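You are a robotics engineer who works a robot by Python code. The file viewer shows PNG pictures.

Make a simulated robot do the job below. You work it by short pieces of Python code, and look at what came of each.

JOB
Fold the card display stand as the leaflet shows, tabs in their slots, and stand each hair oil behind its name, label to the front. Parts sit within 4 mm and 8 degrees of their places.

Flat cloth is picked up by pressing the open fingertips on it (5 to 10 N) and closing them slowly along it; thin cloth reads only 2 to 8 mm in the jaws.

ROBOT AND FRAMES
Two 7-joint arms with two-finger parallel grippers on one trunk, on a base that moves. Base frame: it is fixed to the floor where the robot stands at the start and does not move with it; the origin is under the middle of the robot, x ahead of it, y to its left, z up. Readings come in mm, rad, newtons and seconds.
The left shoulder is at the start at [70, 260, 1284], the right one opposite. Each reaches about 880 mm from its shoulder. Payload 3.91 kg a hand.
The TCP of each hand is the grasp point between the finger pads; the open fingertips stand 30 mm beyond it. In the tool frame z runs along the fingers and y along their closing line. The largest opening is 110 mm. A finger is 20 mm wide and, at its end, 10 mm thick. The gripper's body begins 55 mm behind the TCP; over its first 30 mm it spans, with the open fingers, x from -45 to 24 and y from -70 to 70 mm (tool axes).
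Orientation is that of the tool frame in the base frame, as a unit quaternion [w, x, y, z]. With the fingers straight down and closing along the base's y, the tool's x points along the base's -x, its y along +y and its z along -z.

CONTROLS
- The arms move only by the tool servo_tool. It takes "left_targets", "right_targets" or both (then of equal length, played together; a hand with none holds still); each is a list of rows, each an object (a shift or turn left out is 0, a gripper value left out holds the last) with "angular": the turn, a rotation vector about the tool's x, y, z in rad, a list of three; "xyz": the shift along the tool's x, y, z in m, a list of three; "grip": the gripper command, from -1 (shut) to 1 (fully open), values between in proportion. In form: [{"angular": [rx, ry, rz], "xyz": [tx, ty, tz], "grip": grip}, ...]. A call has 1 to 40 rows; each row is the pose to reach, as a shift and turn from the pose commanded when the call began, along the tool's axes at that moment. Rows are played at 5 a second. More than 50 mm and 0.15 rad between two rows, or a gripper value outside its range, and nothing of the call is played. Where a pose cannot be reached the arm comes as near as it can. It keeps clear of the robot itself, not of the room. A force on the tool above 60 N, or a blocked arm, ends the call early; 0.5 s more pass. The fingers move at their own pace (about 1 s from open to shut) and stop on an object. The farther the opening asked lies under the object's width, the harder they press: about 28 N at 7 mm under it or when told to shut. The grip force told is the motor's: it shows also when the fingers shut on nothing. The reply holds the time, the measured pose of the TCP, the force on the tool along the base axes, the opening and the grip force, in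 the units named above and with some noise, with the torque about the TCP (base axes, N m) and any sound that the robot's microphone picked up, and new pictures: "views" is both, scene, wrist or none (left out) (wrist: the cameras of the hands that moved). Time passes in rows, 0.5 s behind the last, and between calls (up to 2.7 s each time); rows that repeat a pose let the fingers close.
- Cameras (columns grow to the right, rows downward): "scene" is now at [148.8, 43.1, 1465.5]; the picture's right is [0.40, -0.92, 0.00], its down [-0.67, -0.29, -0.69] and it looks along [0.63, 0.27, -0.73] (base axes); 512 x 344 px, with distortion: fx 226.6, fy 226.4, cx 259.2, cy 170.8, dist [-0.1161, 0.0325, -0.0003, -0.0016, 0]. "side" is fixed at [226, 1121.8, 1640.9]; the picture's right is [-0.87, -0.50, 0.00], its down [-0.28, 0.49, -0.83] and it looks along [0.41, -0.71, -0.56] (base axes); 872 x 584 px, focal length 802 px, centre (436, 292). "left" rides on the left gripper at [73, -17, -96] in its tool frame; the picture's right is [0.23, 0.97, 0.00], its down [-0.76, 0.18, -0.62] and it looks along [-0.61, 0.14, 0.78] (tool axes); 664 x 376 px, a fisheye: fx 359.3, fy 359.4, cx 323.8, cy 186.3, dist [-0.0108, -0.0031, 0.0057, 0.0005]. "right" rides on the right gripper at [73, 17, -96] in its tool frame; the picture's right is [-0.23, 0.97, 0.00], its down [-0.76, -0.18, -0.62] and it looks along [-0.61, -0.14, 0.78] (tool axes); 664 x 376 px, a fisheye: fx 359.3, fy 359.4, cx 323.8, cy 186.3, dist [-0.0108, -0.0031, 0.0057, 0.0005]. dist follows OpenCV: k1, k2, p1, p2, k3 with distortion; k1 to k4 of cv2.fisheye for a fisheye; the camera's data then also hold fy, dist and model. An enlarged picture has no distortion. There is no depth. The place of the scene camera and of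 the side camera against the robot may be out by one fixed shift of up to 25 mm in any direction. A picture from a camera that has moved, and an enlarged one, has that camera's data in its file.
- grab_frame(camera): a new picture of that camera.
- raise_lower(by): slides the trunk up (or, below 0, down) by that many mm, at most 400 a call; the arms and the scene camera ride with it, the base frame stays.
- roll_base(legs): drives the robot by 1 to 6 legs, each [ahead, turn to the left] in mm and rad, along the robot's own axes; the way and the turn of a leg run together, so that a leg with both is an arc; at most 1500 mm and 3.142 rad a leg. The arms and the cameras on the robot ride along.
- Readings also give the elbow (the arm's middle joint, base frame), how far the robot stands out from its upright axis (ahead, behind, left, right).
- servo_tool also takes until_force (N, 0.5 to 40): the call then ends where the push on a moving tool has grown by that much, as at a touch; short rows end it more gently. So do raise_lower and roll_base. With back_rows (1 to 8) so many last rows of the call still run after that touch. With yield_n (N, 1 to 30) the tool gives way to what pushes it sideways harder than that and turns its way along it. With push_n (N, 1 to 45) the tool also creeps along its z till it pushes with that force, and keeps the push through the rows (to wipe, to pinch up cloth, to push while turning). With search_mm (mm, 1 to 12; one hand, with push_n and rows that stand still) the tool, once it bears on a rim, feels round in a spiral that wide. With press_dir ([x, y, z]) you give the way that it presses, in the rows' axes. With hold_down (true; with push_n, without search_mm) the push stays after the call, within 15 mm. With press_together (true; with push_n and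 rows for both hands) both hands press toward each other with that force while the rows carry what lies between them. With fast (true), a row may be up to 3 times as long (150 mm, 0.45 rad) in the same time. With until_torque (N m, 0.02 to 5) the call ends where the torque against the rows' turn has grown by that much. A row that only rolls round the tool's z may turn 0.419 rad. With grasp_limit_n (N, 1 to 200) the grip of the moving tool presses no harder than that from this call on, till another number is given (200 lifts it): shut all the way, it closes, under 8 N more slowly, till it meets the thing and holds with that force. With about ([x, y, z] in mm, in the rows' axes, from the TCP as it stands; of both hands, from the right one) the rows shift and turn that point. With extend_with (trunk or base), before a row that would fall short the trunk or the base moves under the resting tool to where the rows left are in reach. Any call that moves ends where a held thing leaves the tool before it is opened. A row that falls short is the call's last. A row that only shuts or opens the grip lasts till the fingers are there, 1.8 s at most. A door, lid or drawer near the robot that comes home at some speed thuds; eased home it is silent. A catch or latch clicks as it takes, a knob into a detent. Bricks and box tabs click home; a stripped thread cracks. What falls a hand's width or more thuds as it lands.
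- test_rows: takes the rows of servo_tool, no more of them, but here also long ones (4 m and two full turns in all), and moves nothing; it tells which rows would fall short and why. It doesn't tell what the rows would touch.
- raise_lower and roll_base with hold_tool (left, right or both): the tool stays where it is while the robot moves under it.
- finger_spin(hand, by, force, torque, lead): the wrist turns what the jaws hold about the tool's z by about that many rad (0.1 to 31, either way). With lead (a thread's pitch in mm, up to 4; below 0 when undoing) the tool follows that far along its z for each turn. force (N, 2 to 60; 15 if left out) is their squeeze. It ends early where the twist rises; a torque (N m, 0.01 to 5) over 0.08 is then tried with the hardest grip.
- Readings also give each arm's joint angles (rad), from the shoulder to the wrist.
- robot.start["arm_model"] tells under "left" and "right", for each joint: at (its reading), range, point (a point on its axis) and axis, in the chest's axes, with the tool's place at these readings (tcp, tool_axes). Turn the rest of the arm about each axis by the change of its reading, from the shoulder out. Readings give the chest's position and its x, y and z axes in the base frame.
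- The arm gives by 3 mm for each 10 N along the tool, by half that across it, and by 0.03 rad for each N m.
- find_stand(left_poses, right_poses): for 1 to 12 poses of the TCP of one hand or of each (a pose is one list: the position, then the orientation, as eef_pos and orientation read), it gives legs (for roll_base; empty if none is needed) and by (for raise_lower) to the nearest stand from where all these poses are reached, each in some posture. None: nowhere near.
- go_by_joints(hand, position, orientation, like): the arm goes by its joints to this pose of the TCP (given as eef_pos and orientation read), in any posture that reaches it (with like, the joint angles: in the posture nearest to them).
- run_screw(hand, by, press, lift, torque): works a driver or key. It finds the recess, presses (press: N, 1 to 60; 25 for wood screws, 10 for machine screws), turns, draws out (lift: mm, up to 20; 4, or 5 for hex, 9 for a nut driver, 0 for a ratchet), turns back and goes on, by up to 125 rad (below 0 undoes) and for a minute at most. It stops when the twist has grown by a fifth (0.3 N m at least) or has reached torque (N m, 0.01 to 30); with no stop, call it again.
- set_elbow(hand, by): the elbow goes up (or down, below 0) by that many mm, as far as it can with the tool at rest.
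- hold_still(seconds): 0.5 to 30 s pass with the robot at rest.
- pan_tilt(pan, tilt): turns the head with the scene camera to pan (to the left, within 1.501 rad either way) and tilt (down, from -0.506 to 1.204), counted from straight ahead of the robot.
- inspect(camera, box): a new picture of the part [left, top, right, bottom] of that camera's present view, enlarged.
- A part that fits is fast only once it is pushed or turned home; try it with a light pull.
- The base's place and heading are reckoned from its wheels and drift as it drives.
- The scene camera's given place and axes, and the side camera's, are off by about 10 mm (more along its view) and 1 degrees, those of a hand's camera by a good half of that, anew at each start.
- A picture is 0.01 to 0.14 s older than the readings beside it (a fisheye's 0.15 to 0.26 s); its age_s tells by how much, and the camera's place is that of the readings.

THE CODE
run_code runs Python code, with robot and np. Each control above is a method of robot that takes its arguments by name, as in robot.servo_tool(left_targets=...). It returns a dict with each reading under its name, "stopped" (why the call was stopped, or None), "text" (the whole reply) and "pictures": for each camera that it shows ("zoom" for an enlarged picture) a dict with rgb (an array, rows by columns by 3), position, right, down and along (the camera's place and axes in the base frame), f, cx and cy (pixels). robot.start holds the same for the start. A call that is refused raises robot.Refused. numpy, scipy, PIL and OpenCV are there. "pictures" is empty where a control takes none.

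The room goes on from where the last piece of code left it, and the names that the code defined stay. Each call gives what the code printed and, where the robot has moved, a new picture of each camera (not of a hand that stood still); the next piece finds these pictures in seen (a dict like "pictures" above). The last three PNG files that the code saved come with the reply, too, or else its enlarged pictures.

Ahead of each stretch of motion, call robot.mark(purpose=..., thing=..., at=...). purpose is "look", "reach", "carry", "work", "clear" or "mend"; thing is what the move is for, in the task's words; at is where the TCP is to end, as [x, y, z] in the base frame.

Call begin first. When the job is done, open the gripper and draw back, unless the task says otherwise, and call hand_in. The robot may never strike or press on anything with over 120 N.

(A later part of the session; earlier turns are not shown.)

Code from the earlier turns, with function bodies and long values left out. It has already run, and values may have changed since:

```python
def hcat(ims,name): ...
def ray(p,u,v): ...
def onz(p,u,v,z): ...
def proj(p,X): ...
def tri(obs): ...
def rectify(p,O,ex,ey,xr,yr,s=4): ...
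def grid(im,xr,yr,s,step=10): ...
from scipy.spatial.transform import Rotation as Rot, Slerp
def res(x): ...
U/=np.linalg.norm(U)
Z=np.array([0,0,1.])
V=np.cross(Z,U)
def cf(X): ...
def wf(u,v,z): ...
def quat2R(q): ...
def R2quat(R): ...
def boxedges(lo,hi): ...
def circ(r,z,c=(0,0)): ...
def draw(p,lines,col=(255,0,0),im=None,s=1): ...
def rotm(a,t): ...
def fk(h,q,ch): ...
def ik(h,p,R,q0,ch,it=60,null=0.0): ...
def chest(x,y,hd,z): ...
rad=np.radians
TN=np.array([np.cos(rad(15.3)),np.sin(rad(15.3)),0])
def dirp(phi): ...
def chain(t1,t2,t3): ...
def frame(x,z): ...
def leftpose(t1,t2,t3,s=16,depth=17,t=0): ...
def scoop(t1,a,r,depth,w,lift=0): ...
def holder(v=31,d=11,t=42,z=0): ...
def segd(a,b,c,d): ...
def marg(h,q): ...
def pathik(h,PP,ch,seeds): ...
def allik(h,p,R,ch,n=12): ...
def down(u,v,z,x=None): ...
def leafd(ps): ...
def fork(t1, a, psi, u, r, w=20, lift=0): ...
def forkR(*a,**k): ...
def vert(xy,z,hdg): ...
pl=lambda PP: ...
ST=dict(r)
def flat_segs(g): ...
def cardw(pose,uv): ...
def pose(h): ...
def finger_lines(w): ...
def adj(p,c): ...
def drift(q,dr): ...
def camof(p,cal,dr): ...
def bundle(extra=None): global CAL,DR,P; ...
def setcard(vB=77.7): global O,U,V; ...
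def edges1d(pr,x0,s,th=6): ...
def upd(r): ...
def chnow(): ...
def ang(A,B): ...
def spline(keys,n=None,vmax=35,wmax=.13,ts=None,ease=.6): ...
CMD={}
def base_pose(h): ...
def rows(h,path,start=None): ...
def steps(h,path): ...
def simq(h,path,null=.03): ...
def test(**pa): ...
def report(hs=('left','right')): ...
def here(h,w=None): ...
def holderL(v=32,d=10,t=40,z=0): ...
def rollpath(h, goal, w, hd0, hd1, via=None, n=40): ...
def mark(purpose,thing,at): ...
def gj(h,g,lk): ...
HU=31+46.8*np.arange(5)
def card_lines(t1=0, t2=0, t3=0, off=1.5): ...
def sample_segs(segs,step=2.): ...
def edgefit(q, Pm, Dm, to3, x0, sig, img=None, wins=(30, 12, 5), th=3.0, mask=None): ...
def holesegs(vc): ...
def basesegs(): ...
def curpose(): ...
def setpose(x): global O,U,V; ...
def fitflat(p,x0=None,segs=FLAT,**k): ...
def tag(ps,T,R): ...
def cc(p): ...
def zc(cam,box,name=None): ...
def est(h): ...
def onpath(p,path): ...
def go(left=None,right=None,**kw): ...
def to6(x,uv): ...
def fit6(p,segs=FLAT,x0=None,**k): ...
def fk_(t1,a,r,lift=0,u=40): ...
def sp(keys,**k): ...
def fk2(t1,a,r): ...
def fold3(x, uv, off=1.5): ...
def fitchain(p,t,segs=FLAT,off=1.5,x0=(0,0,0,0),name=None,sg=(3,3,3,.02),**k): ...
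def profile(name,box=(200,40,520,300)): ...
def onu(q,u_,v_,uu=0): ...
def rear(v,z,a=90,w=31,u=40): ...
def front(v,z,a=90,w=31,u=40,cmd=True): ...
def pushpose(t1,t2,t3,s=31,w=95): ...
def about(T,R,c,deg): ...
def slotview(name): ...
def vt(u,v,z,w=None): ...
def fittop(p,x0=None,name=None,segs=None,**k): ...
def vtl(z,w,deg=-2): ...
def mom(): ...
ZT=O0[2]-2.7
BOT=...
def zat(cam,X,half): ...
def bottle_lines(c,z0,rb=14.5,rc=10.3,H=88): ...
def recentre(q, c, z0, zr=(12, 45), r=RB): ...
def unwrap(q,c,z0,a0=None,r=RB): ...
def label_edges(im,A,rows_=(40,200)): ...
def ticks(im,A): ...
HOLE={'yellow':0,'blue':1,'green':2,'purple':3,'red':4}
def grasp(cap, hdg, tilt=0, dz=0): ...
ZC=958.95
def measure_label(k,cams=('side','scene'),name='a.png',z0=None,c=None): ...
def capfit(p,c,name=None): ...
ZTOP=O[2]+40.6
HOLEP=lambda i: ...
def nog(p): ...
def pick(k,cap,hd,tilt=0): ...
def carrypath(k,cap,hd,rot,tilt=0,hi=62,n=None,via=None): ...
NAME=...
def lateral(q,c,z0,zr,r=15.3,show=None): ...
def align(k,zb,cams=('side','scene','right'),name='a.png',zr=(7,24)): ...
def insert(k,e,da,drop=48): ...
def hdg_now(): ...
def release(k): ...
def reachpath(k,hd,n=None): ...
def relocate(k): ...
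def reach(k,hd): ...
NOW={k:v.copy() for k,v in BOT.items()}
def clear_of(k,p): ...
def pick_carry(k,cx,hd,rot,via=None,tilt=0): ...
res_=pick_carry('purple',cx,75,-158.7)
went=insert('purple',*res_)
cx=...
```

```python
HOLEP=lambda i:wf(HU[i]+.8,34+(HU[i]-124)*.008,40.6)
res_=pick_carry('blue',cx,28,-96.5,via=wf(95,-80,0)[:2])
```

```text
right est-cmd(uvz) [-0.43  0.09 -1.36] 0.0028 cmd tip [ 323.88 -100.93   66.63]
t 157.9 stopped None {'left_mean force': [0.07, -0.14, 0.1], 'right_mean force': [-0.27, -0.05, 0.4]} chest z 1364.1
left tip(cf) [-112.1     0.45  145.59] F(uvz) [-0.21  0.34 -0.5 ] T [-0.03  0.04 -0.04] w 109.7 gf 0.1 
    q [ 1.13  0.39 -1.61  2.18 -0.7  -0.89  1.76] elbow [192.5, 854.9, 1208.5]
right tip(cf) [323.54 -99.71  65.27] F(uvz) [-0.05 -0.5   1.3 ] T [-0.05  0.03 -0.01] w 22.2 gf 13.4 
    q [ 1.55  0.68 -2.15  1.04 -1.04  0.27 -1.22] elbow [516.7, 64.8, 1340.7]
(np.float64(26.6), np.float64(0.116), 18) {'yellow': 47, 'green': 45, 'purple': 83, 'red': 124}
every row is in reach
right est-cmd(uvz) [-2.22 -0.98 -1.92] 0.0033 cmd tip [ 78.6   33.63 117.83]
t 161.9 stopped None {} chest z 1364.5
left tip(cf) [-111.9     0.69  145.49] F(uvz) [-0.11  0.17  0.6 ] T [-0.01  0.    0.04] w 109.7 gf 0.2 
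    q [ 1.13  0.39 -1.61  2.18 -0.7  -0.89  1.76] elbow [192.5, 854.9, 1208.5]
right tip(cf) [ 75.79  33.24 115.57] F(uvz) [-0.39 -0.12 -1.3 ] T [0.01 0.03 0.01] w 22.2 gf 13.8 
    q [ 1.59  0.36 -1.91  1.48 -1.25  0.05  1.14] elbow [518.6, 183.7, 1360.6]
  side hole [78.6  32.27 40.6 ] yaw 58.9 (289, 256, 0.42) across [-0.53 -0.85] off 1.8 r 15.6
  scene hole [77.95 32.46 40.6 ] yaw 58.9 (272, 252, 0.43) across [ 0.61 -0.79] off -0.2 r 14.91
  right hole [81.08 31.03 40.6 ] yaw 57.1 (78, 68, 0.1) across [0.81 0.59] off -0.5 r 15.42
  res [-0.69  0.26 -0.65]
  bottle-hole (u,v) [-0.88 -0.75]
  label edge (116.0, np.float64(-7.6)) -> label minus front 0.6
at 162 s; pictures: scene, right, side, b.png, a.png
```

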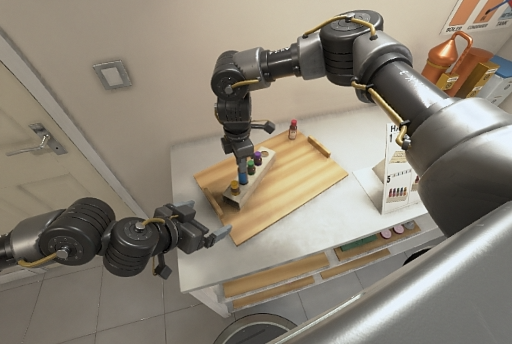

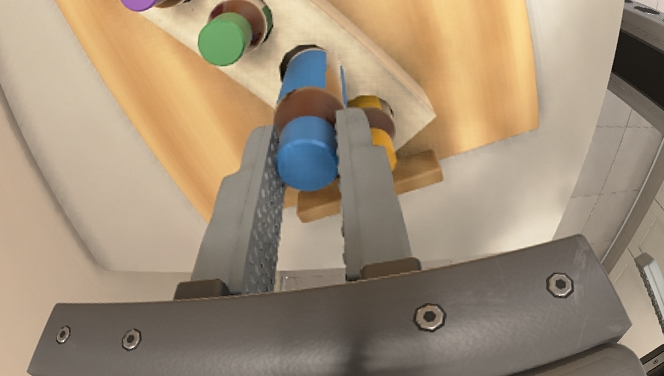

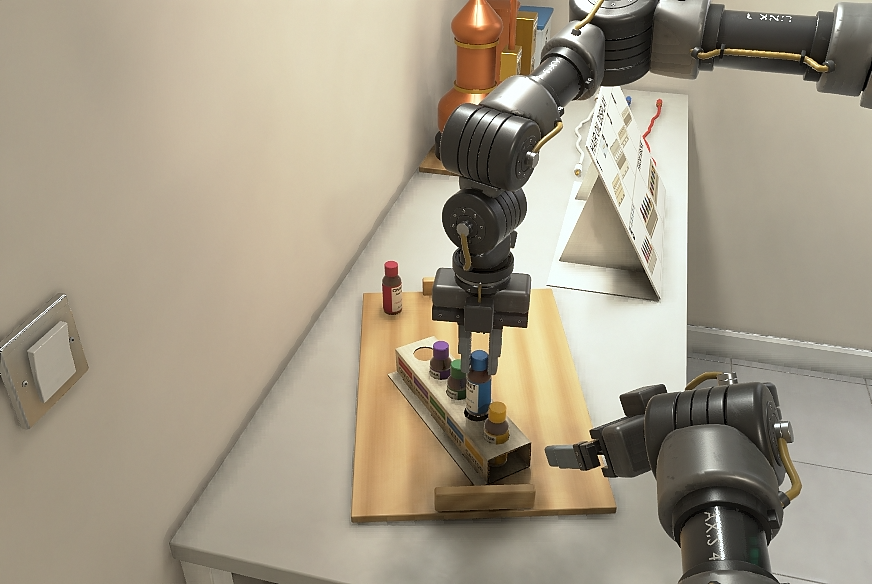

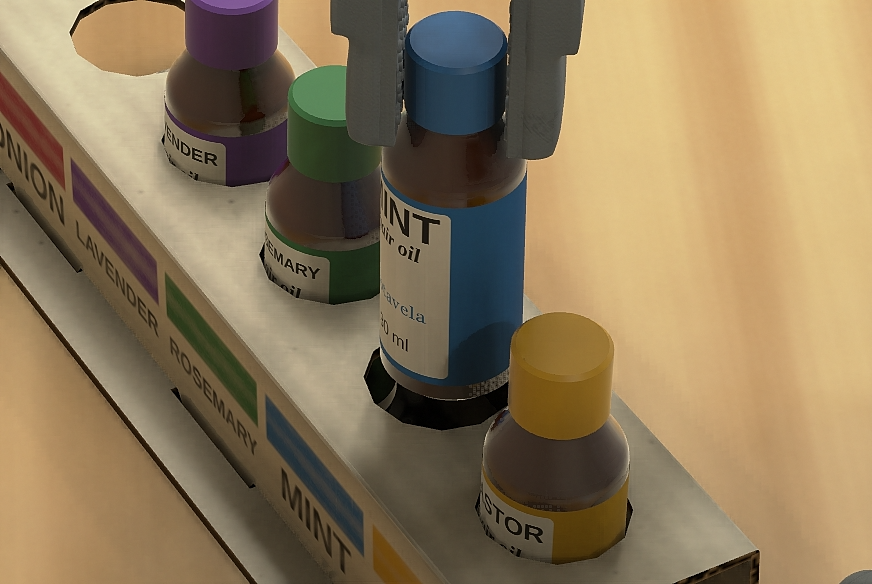

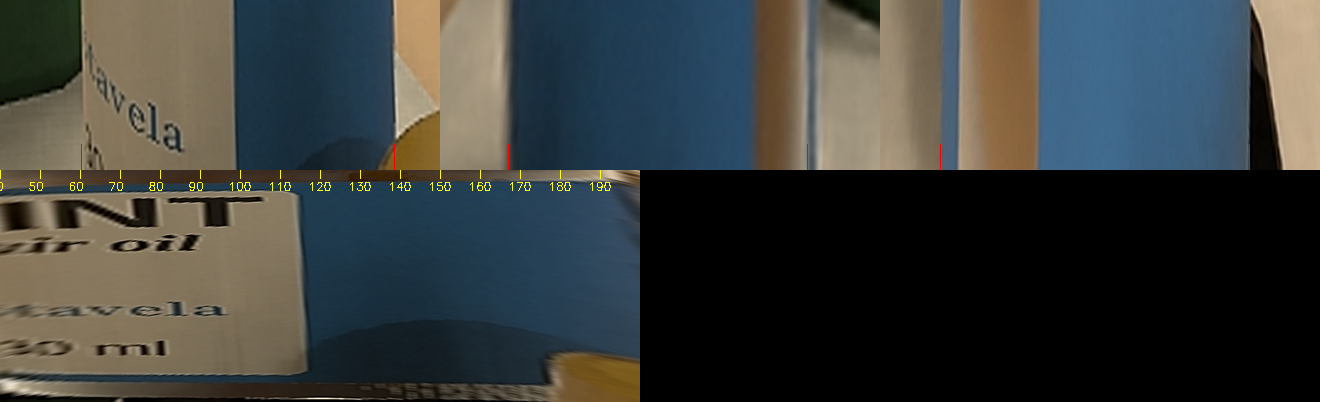

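```python
went=insert('blue',-1.05*U-1.25*V,res_[1])
if went>45:
    release('blue');NOW['blue']=HOLEP(1)
    relocate('red')
    hc=HOLEP(4);hc[2]=ZC+3
    PP=[grasp(BOT['red'],30,0,65),grasp(BOT['red'],30),grasp(hc,-88,0,55),grasp(hc,-88)]
    print(robot.find_stand(right_poses=pl(PP))['text'])
    p=reachpath('red',30);print(test(right=p+[(*PP[1],None)]))
    for dh,fw,dz in ((15,0,0),(20,0,0),(25,0,0),(15,25,0),(20,25,0),(15,0,-60),(20,0,-60)):
        ch=chnow();ch=(ch[0]+[0,0,dz]+fw*TN,rotm(Z,rad(dh))@ch[1])
        b=pathik('right',PP,ch,[np.array(ST['right_joint angles'])])
        print(dh,fw,dz,None if not b else (float(round(b[0],2)),b[1][0],b[1][1],b[1][-1]))
```

```text
right est-cmd(uvz) [-1.02 -0.83 -0.  ] 0.0083 cmd tip [79.65 34.88 68.32]
t 166.0 stopped stopped in row 18 (right hand): the force on the tool changed by as much as was asked; the commanded pose now lies on the row's line, as far along as the tool got {} chest z 1364.5
left tip(cf) [-112.24    0.48  145.49] F(uvz) [ 0.27  0.52 -0.1 ] T [0.   0.   0.02] w 109.7 gf 0.1 
    q [ 1.13  0.39 -1.61  2.18 -0.7  -0.89  1.76] elbow [192.5, 854.9, 1208.5]
right tip(cf) [78.51 34.17 68.47] F(uvz) [ 0.07 -0.31 -0.5 ] T [-0.01  0.    0.  ] w 22.2 gf 13.3 
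    q [ 1.5   0.34 -1.93  1.38 -1.18  0.01  1.09] elbow [517.2, 192.1, 1328.0]
went down 49.5
right est-cmd(uvz) [-1.7  -1.75 -0.37] 0.0083 cmd tip [ 79.65  34.88 102.32]
t 167.6 stopped None {} chest z 1364.5
left tip(cf) [-112.19    0.4   145.59] F(uvz) [-0.06  0.67  0.1 ] T [-0.01  0.01 -0.02] w 109.7 gf 0.0 
    q [ 1.13  0.39 -1.61  2.18 -0.7  -0.89  1.76] elbow [192.5, 854.9, 1208.5]
right tip(cf) [ 77.68  33.43 101.97] F(uvz) [-0.01 -0.36  0.1 ] T [-0.03  0.01  0.01] w 39.7 gf 0.1 
    q [ 1.55  0.36 -1.9   1.45 -1.24  0.03  1.13] elbow [519.7, 187.0, 1347.6]
  red side (np.float64(-0.2), np.float64(10.7))
  red scene (np.float64(0.45), np.float64(10.55))
legs: [[0.0, -1.571], [150.0, 0.0], [0.0, 2.094]]
by: -100.0
right hand would fall short: row 13, 14, 15, 16, 17 (row 13: joint 3 at its end (1 is at the shoulder); short by 15.0 mm and 0.07 rad; the last pose is in reach with the trunk moved by -100.0 mm; with extend_with the robot looks for a place from which the rows are in reach)
15 0 0 (0.08, array([ 1.57,  0.69, -2.38,  0.46, -1.12,  0.71, -1.48]), array([ 1.41,  0.64, -2.49,  0.38, -0.89,  0.82, -1.32]), array([ 1.45,  0.85, -1.84,  1.3 , -1.21,  0.02,  1.09]))
20 0 0 (0.11, array([ 1.59,  0.89, -2.18,  0.61, -1.22,  0.48, -1.54]), array([ 1.4 ,  0.81, -2.19,  0.44, -1.08,  0.6 , -1.52]), array([ 1.42,  1.  , -1.8 ,  1.4 , -1.21, -0.02,  1.12]))
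25 0 0 (0.09, array([ 1.61,  1.08, -2.08,  0.73, -1.25,  0.36, -1.55]), array([ 1.37,  1.  , -1.96,  0.56, -1.15,  0.4 , -1.59]), array([ 1.38,  1.15, -1.74,  1.48, -1.21, -0.05,  1.13]))
15 25 0 (0.13, array([ 1.62,  0.85, -2.13,  0.75, -1.22,  0.4 , -1.46]), array([ 1.41,  0.77, -2.02,  0.54, -1.16,  0.4 , -1.55]), array([ 1.45,  0.9 , -1.84,  1.44, -1.2 , -0.03,  1.17]))
20 25 0 (0.12, array([ 1.63,  1.03, -2.07,  0.88, -1.24,  0.3 , -1.45]), array([ 1.4 ,  0.97, -1.9 ,  0.72, -1.17,  0.28, -1.52]), array([ 1.42,  1.05, -1.8 ,  1.53, -1.21, -0.06,  1.19]))
15 0 -60 (0.1, array([ 1.71,  0.7 , -2.41,  0.52, -1.24,  0.7 , -1.54]), array([ 1.55,  0.68, -2.38,  0.45, -1.12,  0.71, -1.48]), array([ 1.64,  0.87, -1.95,  1.4 , -1.25,  0.1 ,  1.16]))
20 0 -60 (0.07, array([ 1.75,  0.91, -2.23,  0.65, -1.33,  0.48, -1.57]), array([ 1.55,  0.88, -2.1 ,  0.55, -1.25,  0.45, -1.6 ]), array([ 1.64,  1.03, -1.93,  1.49, -1.27,  0.06,  1.18]))
at 168 s; pictures: scene, right, side, 321_zoom.png, 323_zoom.png
```

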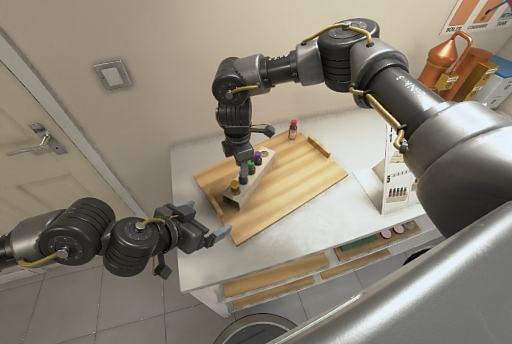

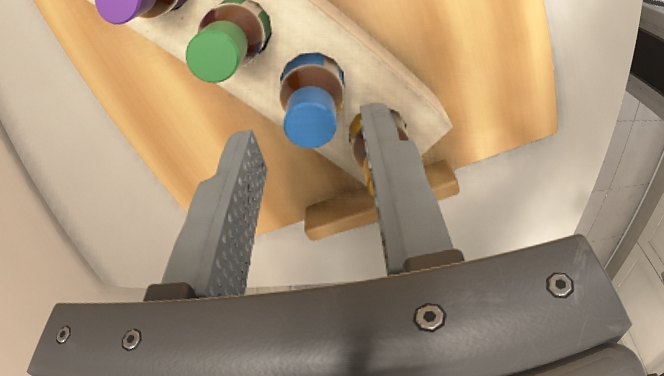

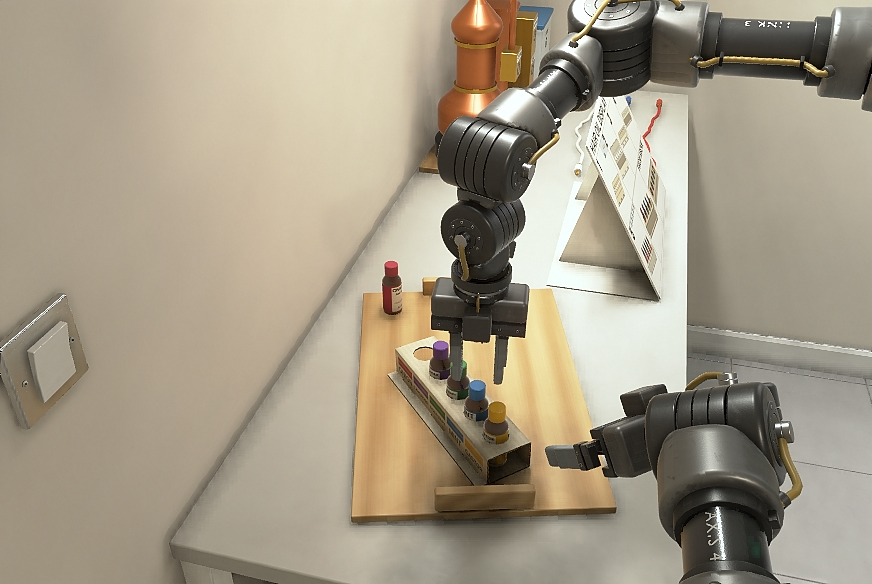

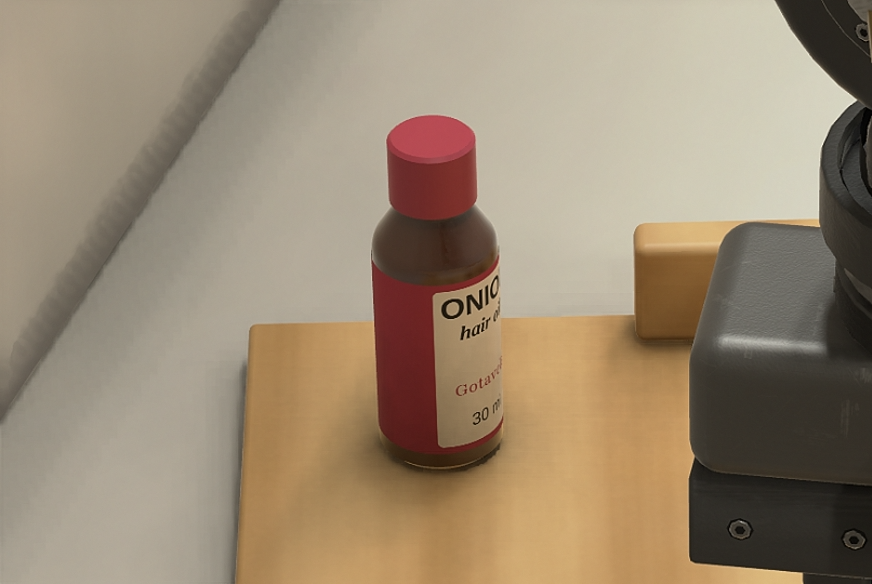

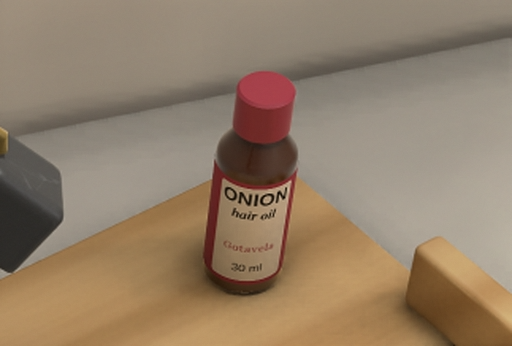

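```python
def reachpath2(k,hd,tl,n=None):
    T,R=CMD['right'];h0=hdg_now();c0=T+22*R[:,2]+10*Z;c1=BOT[k]+33*Z;ks=[(T,R,0)]
    for s in (.25,.5,.75,1): ks.append((*grasp(c0*(1-s)+c1*s,h0+(hd-h0)*s,tl*s,40*s*(1-s)),0))
    return nog(spline(ks,n=n,vmax=30,wmax=.13,ease=.35))
save=CMD['right']
for hd,tl in ((30,18),(30,24),(42,24),(35,28)):
    p=reachpath2('red',hd,tl,n=14)+[(*grasp(BOT['red'],hd,tl),None)]
    CMD['right']=p[-1][:2];p2=carrypath('red',BOT['red'],hd,-118,tl,n=18);CMD['right']=save
    p2.append((p2[-1][0]-50*Z,p2[-1][1],None))
    print(hd,tl,test(right=p+p2))
    sq=simq('right',p+p2);print('   ',sq[14][0],sq[-1][0],max(round(s[1]) for s in sq),round(min(leafd(s[2]) for s in sq)))
```

```text
30 18 every row is in reach
    [ 1.43  0.5  -2.1   0.57 -0.78  0.37 -1.37] [ 1.43 -0.04 -2.54  0.4  -1.25  0.61  0.94] 6 204
30 24 right hand would fall short: row 33, 34 (row 33: joint 3 at its end (1 is at the shoulder); short by 4.0 mm and 0.035 rad; another posture of the arm reaches the last pose; with extend_with the robot looks for a place from which the rows are in reach)
    [ 1.43  0.63 -2.01  0.8  -0.68  0.18 -1.34] [ 1.46 -0.13 -2.56  0.47 -1.13  0.86  1.12] 110 174
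42 24 every row is in reach
    [ 1.42  0.61 -2.03  0.71 -0.65  0.34 -1.55] [ 1.4  -0.07 -2.43  0.36 -1.35  0.38  0.69] 4 173
35 28 right hand would fall short: row 33, 34 (row 33: joint 3, 5 at its end (1 is at the shoulder); short by 4.0 mm and 0.052 rad; another posture of the arm reaches the last pose; with extend_with the robot looks for a place from which the rows are in reach)
    [ 1.41  0.69 -1.99  0.88 -0.59  0.17 -1.42] [ 1.46 -0.17 -2.56  0.47 -1.16  0.85  1.06] 129 155
at 168 s; pictures: scene, side
```

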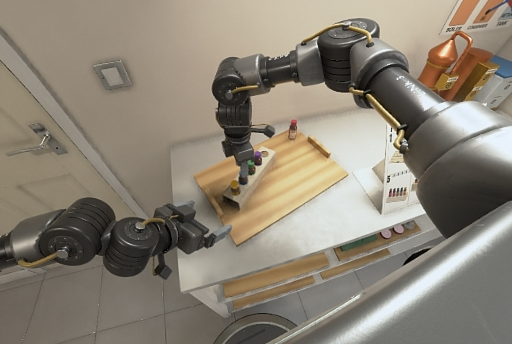

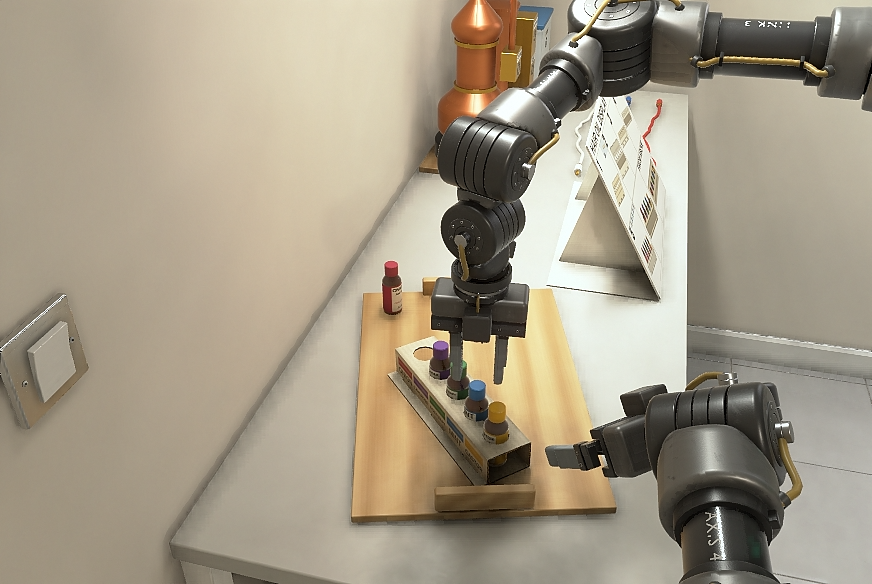

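```python
import inspect as _i
print(BOT['red'], HOLE)
for hd,tl in ((40,20),(36,19),(30,18),(42,24)):
    p=reachpath2('red',hd,tl)
    print(hd,tl,len(p),steps('right',p))
    print(test(right=p))
from PIL import Image
f=robot.grab_frame(camera='side'); Image.fromarray(f['pictures']['side']['rgb']).save('a.png')
f=robot.grab_frame(camera='scene'); Image.fromarray(f['pictures']['scene']['rgb']).resize((1024,688)).save('b.png')
```

```text
[822.59 209.58 958.99] {'yellow': 0, 'blue': 1, 'green': 2, 'purple': 3, 'red': 4}
40 20 18 (np.float64(20.4), np.float64(0.126), 18)
every row is in reach
36 19 17 (np.float64(21.5), np.float64(0.129), 17)
every row is in reach
30 18 16 (np.float64(22.9), np.float64(0.129), 16)
every row is in reach
42 24 18 (np.float64(20.4), np.float64(0.129), 18)
every row is in reach
at 168 s; pictures: scene, side, a.png, b.png
```

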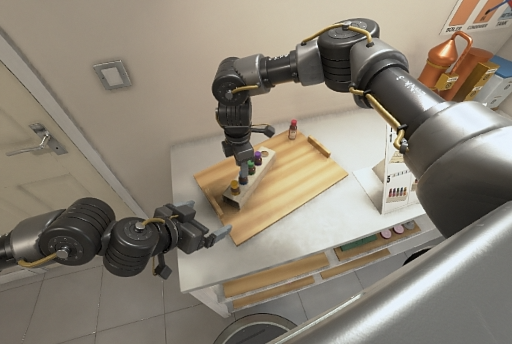

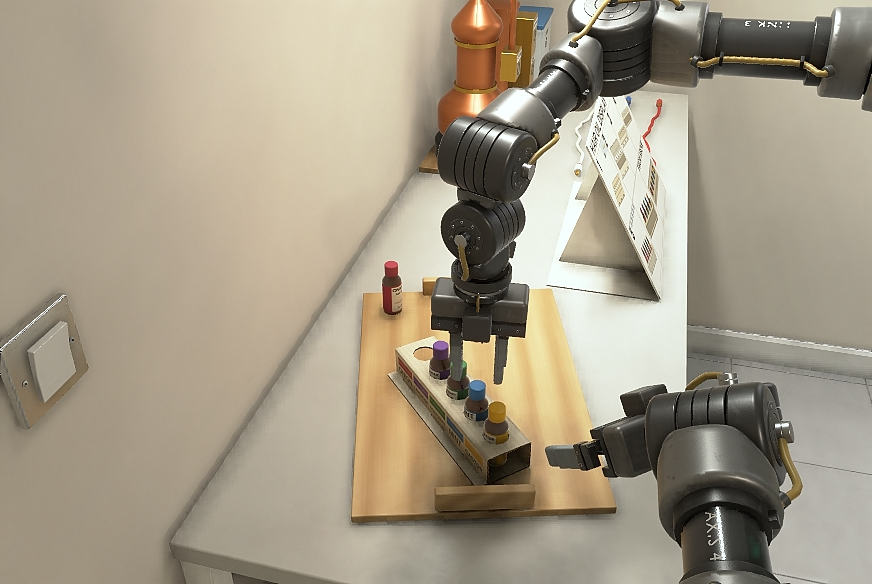

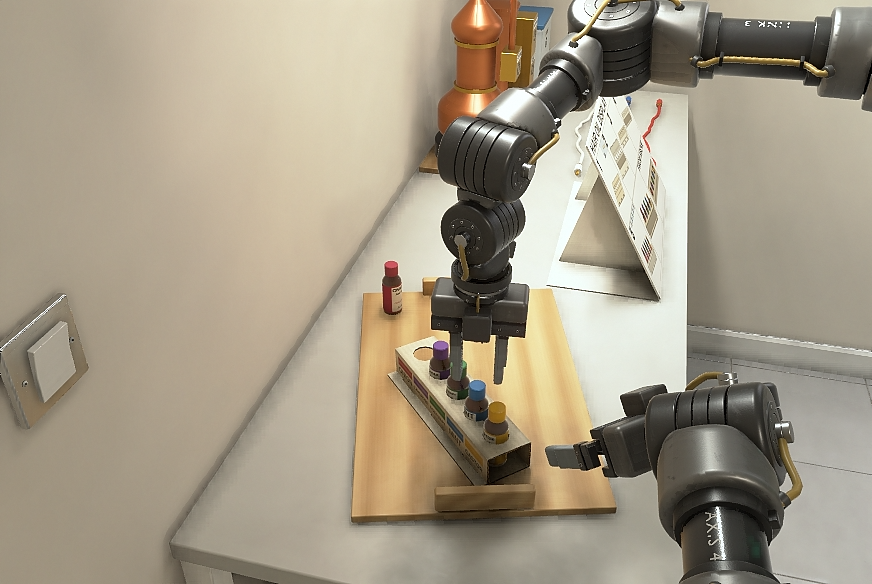

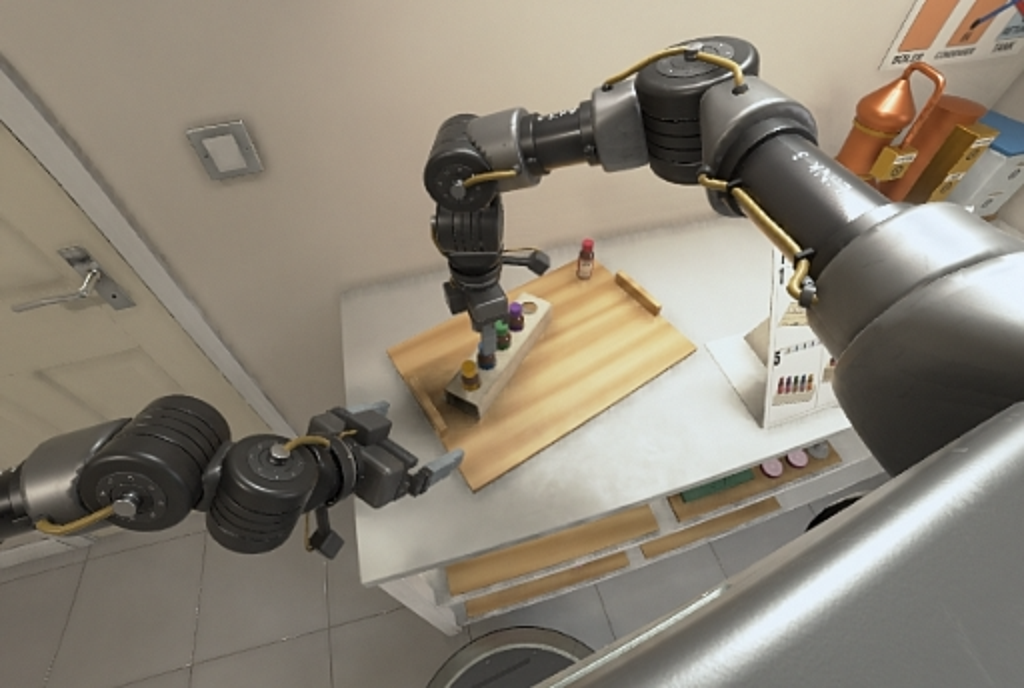

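```python
import dis
p=reachpath2('red',40,20)
print(p[-1])
g=grasp(BOT['red'],40,20); print(g)
c=carrypath('red',BOT['red'],40,-118,tilt=20)
print(type(c),len(c))
try:
    for r in c: print(np.round(wf(r[0]),1) if True else 0, np.round(r[1][:,2],2), np.round(r[1][:,1],2), r[2:] )
except Exception as e: print(e, c[0])
print(HOLEP(4),HOLEP(3),U,V,ZT,ZTOP,ZC)
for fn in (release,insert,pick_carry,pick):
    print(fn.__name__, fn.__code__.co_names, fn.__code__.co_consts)
```

```text
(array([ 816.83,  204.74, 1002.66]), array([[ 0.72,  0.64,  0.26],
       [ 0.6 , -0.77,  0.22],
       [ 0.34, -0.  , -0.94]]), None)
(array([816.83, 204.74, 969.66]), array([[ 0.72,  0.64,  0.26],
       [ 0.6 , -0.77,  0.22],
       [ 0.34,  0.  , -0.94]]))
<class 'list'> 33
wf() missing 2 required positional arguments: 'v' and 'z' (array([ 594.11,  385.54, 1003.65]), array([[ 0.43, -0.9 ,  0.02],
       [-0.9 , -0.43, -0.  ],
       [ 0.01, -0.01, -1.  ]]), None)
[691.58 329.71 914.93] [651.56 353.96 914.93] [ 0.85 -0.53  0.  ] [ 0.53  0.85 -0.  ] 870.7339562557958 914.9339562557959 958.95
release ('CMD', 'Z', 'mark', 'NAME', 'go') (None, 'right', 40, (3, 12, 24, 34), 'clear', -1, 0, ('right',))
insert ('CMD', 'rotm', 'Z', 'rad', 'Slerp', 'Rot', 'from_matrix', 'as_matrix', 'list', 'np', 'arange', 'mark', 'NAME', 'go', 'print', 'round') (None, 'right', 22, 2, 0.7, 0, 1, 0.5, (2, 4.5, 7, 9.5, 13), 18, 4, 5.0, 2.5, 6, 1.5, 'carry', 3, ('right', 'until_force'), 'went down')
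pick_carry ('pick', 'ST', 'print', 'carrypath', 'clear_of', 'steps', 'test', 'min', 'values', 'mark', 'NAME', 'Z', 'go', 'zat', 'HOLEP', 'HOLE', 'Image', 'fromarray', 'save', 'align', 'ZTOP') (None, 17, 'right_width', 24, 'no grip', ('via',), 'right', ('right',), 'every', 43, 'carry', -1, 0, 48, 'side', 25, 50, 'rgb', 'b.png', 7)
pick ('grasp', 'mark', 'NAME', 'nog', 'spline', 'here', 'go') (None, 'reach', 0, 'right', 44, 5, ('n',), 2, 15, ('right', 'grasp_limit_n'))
at 168 s; pictures: none, as the robot has not moved
```

```python
def chain(hd,tl,ext=0):
    p=reachpath2('red',hd,tl)
    rows=p[1::2]+[p[-1]]
    d=np.array([np.cos(rad(10)),np.sin(rad(10)),0])*ext
    g=grasp(BOT['red']+d,hd,tl)
    rows.append((g[0],g[1],None))
    old=CMD['right']
    try:
        CMD['right']=type(old)([g[0],g[1]]+list(old[2:]))
        c=carrypath('red',BOT['red']+d,hd,-118,tilt=tl)
    finally:
        CMD['right']=old
    rows+=c[1::2]+[c[-1]]
    rows.append((c[-1][0]-52*Z,c[-1][1],None))
    return rows,c
print(type(CMD['right']),len(CMD['right']))
for hd,tl in ((40,20),(36,19),(40,22),(42,24),(30,18),(45,22)):
    for ext in (0,8):
        rows,c=chain(hd,tl,ext)
        print(hd,tl,ext,len(rows),test(right=rows)[:200])
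rows,c=chain(40,20)
for r in c: print(np.round(r[0],1),np.round(r[1][:,2],2),np.round(r[1][:,1],2))
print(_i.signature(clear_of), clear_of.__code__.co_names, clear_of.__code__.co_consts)
print(NOW)
```

```text
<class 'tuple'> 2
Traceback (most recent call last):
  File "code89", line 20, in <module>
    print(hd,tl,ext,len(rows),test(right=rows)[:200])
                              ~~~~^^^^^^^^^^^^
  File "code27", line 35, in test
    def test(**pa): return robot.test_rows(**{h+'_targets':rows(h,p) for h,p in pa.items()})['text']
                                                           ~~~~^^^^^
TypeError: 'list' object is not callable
at 168 s; pictures: none, as the robot has not moved
```

```python
def rows(h,path,start=None):
    p0,R0=start or base_pose(h);out=[]
    for p,R,w in path:
        d={'xyz':[float(x) for x in R0.T@(p-p0)/1000],'angular':[float(x) for x in Rot.from_matrix(R0.T@R).as_rotvec()]}
        if w is not None and not np.isnan(w): d['grip']=float(np.clip(2*w/110-1,-1,1))
        out.append(d)
    return out
for hd_,tl_ in ((40,20),(36,19),(40,22),(42,24),(30,18),(45,22)):
    for ext_ in (0,8):
        rr_,cc__=chain(hd_,tl_,ext_)
        print(hd_,tl_,ext_,len(rr_),test(right=rr_)[:200])
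```

```text
40 20 0 22 every row is in reach
40 20 8 22 every row is in reach
36 19 0 21 every row is in reach
36 19 8 21 every row is in reach
40 22 0 22 every row is in reach
40 22 8 22 every row is in reach
42 24 0 22 every row is in reach
42 24 8 22 every row is in reach
30 18 0 21 every row is in reach
30 18 8 21 every row is in reach
45 22 0 22 every row is in reach
45 22 8 22 every row is in reach
at 168 s; pictures: scene, side
```

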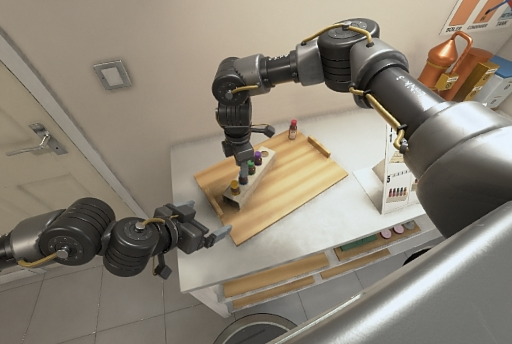

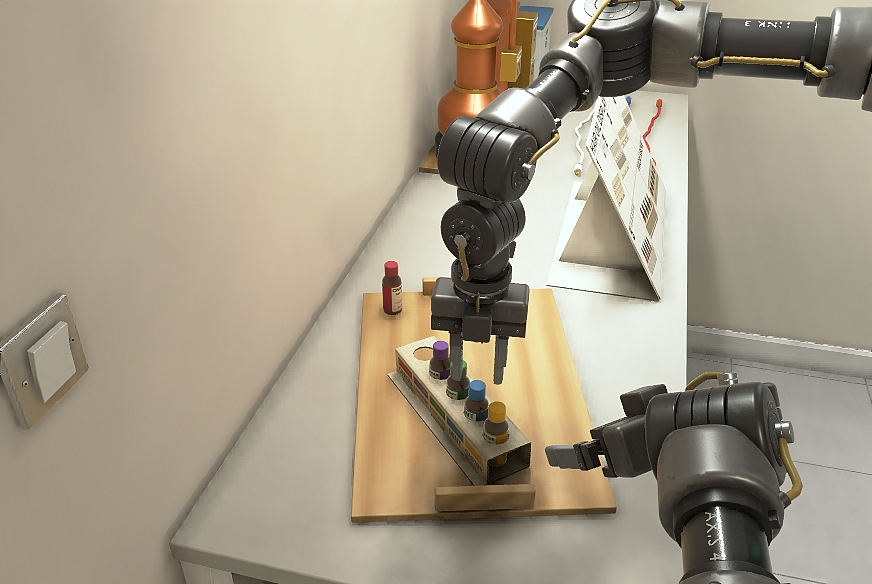

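```python
HD,TL=44,21
t_=test(right=chain(HD,TL,6)[0]);print(t_)
p=reachpath2('red',HD,TL)
ld=[round(leafd(ps)) for q_,ep,ps in simq('right',chain(HD,TL)[0])];print(ld,steps('right',p))
if 'every' in t_ and min(ld)>60:
    mark('reach',NAME['red'],grasp(BOT['red'],HD,TL)[0]);r=go(right=p)
    cx=capfit(zat('right',BOT['red']-20*Z,75),BOT['red'],'a.png');print(cx)
    measure_label('red',name='b.png')
```

```text
every row is in reach
[289, 292, 290, 282, 270, 254, 236, 218, 205, 201, 189, 194, 200, 205, 213, 229, 254, 290, 324, 348, 349, 353] (np.float64(19.3), np.float64(0.124), 19)
right est-cmd(uvz) [ 0.24 -1.35  0.24] 0.0076 cmd tip [394.28   4.09 100.19]
t 171.8 stopped None {} chest z 1362.8
left tip(cf) [-111.8     0.52  145.49] F(uvz) [-0.02  0.22 -0.6 ] T [ 0.01 -0.   -0.01] w 109.7 gf 0.1 
    q [ 1.13  0.39 -1.61  2.18 -0.71 -0.89  1.76] elbow [196.6, 854.7, 1212.7]
right tip(cf) [394.53   2.57 100.83] F(uvz) [0.37 0.93 0.1 ] T [-0.03 -0.02  0.  ] w 39.7 gf 0.0 
    q [ 1.54  0.59 -2.23  0.74 -0.64  0.46 -1.47] elbow [520.0, 92.8, 1335.2]
cap off (tool) [0.45 3.01 0.17] r 10.77 res 0.12
[825.03 207.75 958.99]
red side shift -0.2 10.7 view 124 ((120.0, np.float64(8.7)), (151.75, np.float64(-0.5)))
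red scene shift 0.4 10.6 view 168 ((118.75, np.float64(4.0)), (234.25, np.float64(-3.0)))
at 172 s; pictures: scene, right, side, a.png, b.png
```

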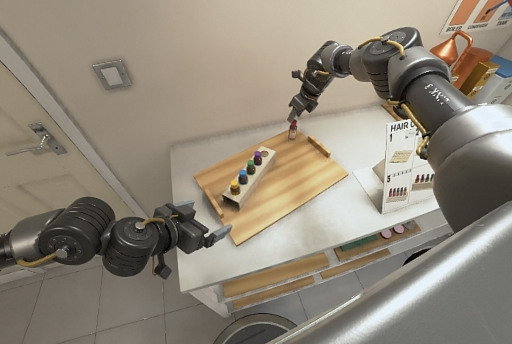

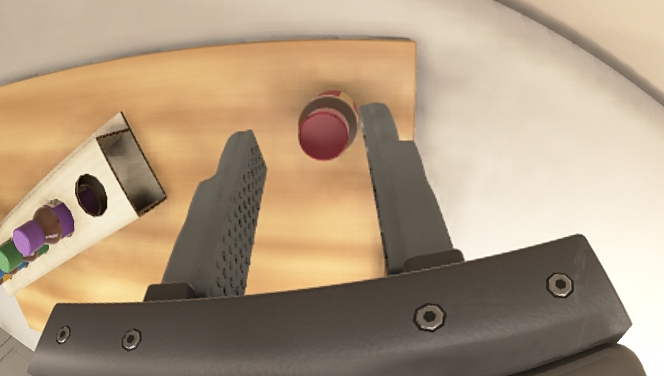

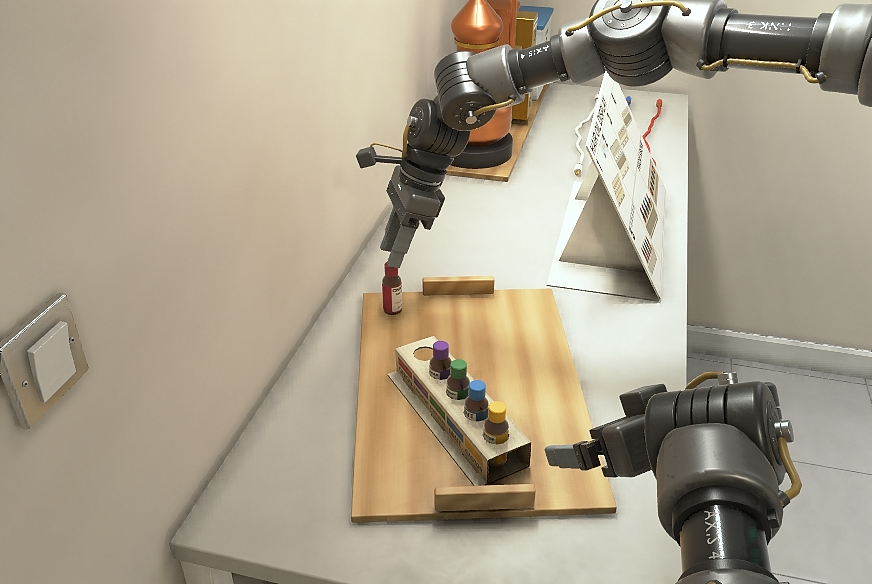

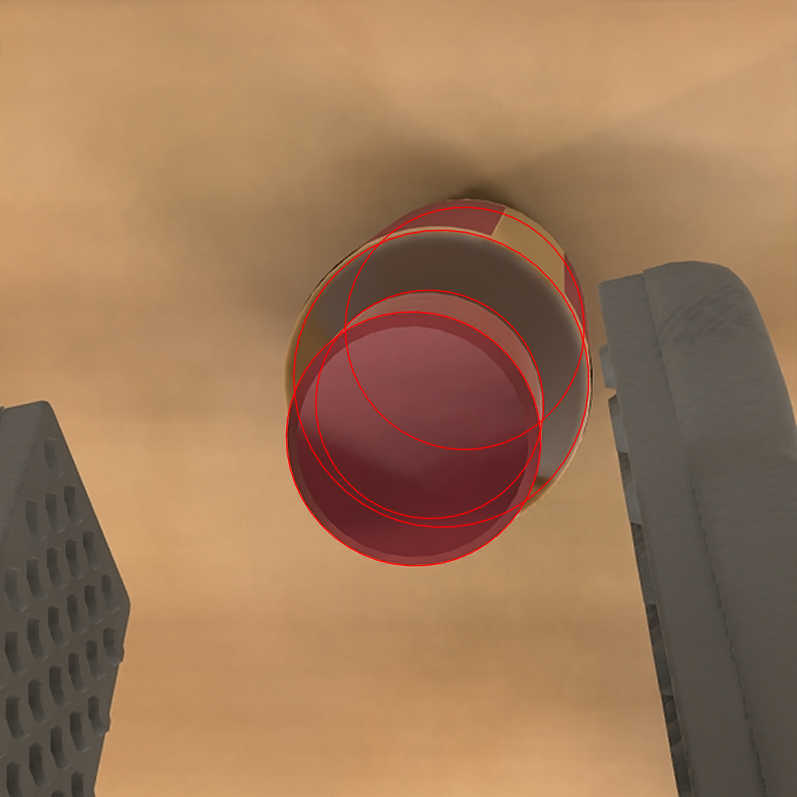

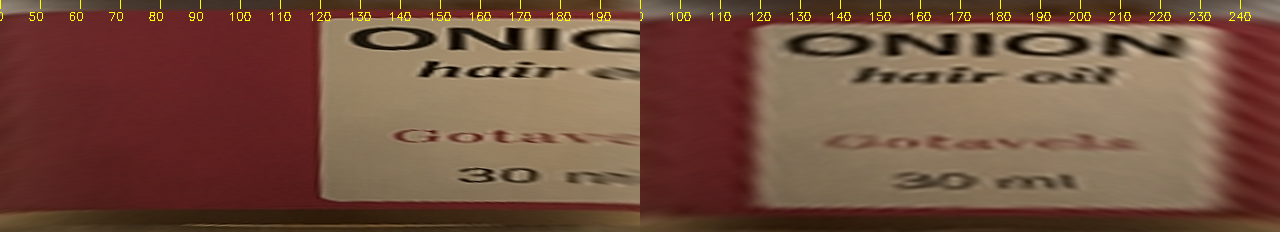

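```python
res_=pick_carry('red',cx,HD,-117.7,tilt=TL);print(res_)
```

```text
right est-cmd(uvz) [-0.65 -0.87 -1.12] 0.0035 cmd tip [397.31   3.81  67.19]
t 174.6 stopped None {'left_mean force': [-0.32, -0.2, 0.07], 'right_mean force': [-0.37, -0.47, 0.65]} chest z 1362.8
left tip(cf) [-112.05    0.37  145.59] F(uvz) [ 1.41 -0.19  0.1 ] T [-0.02  0.03 -0.01] w 109.7 gf 0.1 
    q [ 1.13  0.39 -1.61  2.18 -0.71 -0.89  1.76] elbow [196.6, 854.7, 1212.7]
right tip(cf) [396.21   4.1   66.08] F(uvz) [0.67 0.06 1.2 ] T [-0.03 -0.03  0.  ] w 21.8 gf 13.2 
    q [ 1.45  0.55 -2.23  0.63 -0.59  0.49 -1.47] elbow [517.5, 110.8, 1305.4]
(np.float64(18.2), np.float64(0.132), 18) {'yellow': 187, 'green': 94, 'blue': 140, 'purple': 47}
every row is in reach
right est-cmd(uvz) [-1.34 -0.36 -0.19] 0.0021 cmd tip [221.13  32.83 118.39]
t 178.7 stopped None {} chest z 1364.2
left tip(cf) [-112.03    1.04  145.62] F(uvz) [ 0.11 -0.17 -0.2 ] T [ 0.02  0.   -0.03] w 109.7 gf 0.1 
    q [ 1.13  0.39 -1.61  2.18 -0.7  -0.89  1.76] elbow [196.0, 854.3, 1208.8]
right tip(cf) [220.28  32.51 118.34] F(uvz) [ 0.33 -0.15 -1.2 ] T [-0.02 -0.02 -0.04] w 20.8 gf 12.9 
    q [ 1.59  0.1  -2.25  0.79 -1.36  0.23  0.81] elbow [497.5, 274.5, 1352.6]
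  side hole [219.19  33.81  40.6 ] yaw 58.7 (176, 130, 0.79) across [-0.46 -0.89] off 0.1 r 15.6
  scene hole [218.11  33.56  40.6 ] yaw 58.9 (181, 162, 0.54) across [ 0.49 -0.87] off -1.4 r 15.01
  right hole [222.76  34.74  40.6 ] yaw 58.4 (150, 117, 0.36) across [1.   0.01] off -4.0 r 17.48
  res [ 0.78 -0.79  0.74]
  bottle-hole (u,v) [-3.26  0.69]
  label edge (112.0, np.float64(-9.3)) -> label minus front -3.2
(array([-2.41,  2.3 ,  0.  ]), np.float64(-3.1766419658199254))
at 179 s; pictures: scene, right, side, b.png, a.png
```

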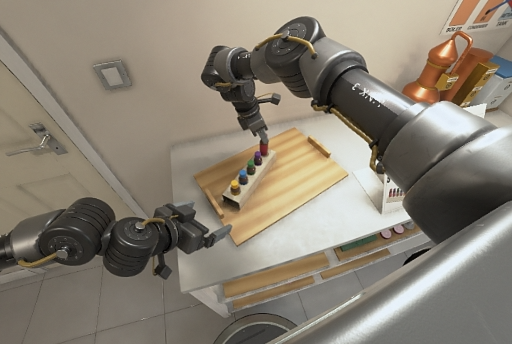

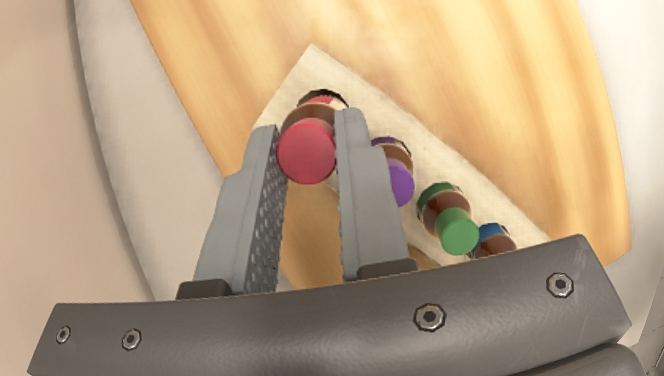

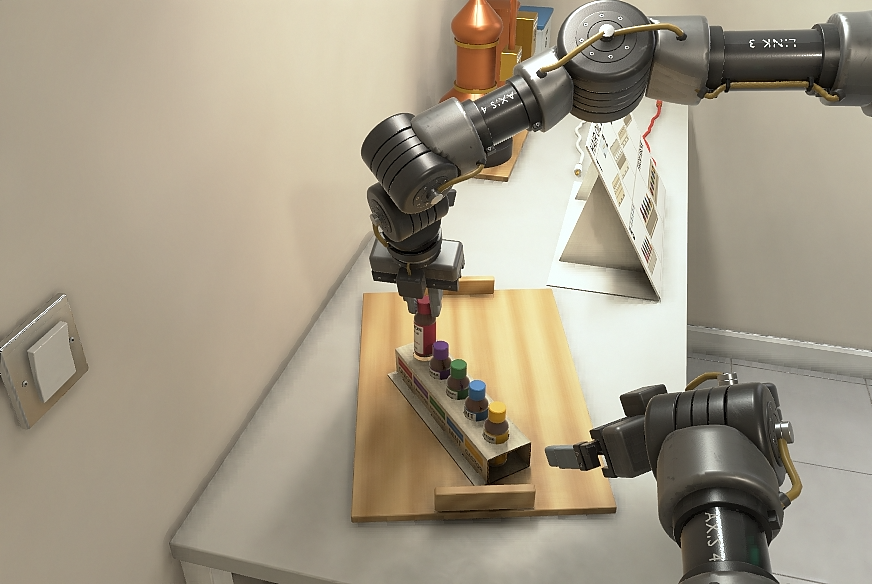

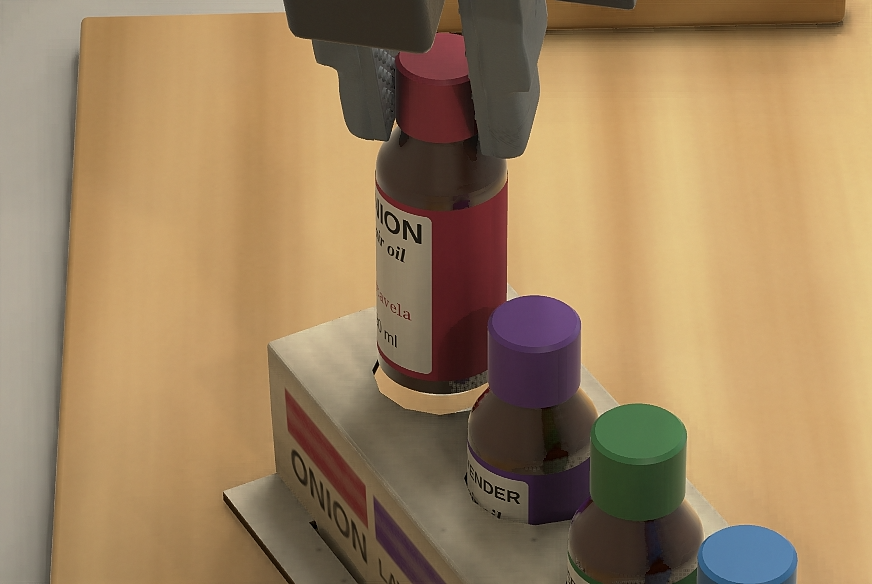

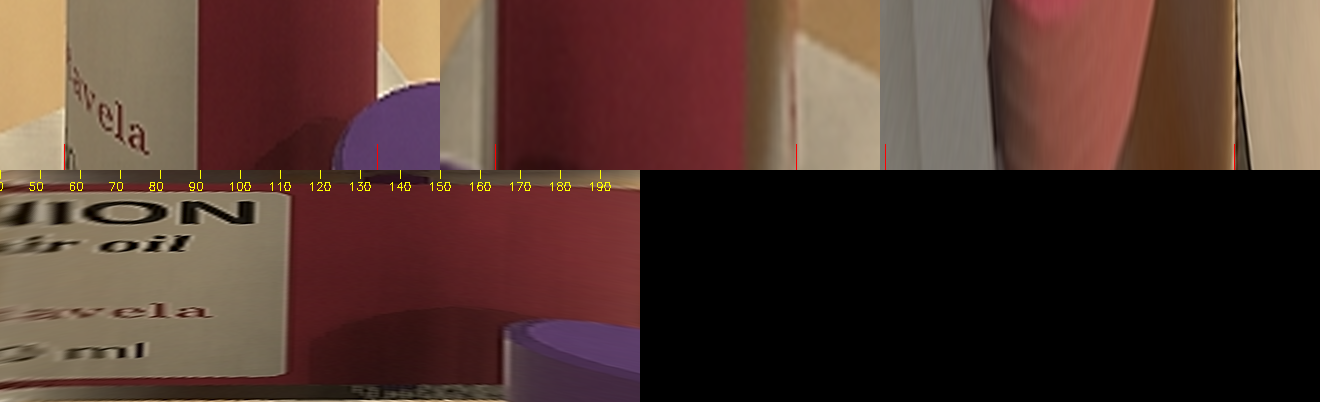

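```python
res_=align('red',ZTOP+7,cams=('side','scene'));print(res_)
pz=zat('right',HOLEP(4)+12*Z,70);Image.fromarray(pz['rgb']).save('b.png')
pz=zat('scene',HOLEP(4)+25*Z,24);Image.fromarray(pz['rgb']).save('c.png')
```

```text
side hole [219.2   33.82  40.6 ] yaw 58.7 (177, 125, 0.78) across [-0.46 -0.89] off 0.1 r 15.6
  scene hole [218.11  33.55  40.6 ] yaw 58.9 (182, 153, 0.49) across [ 0.49 -0.87] off -1.4 r 15.01
  res [0. 0.]
  bottle-hole (u,v) [-1.6   0.71]
  label edge (111.75, np.float64(-9.5)) -> label minus front -3.4
(array([-0.99,  1.45,  0.  ]), np.float64(-3.444089861258128))
at 179 s; pictures: a.png, b.png, c.png
```

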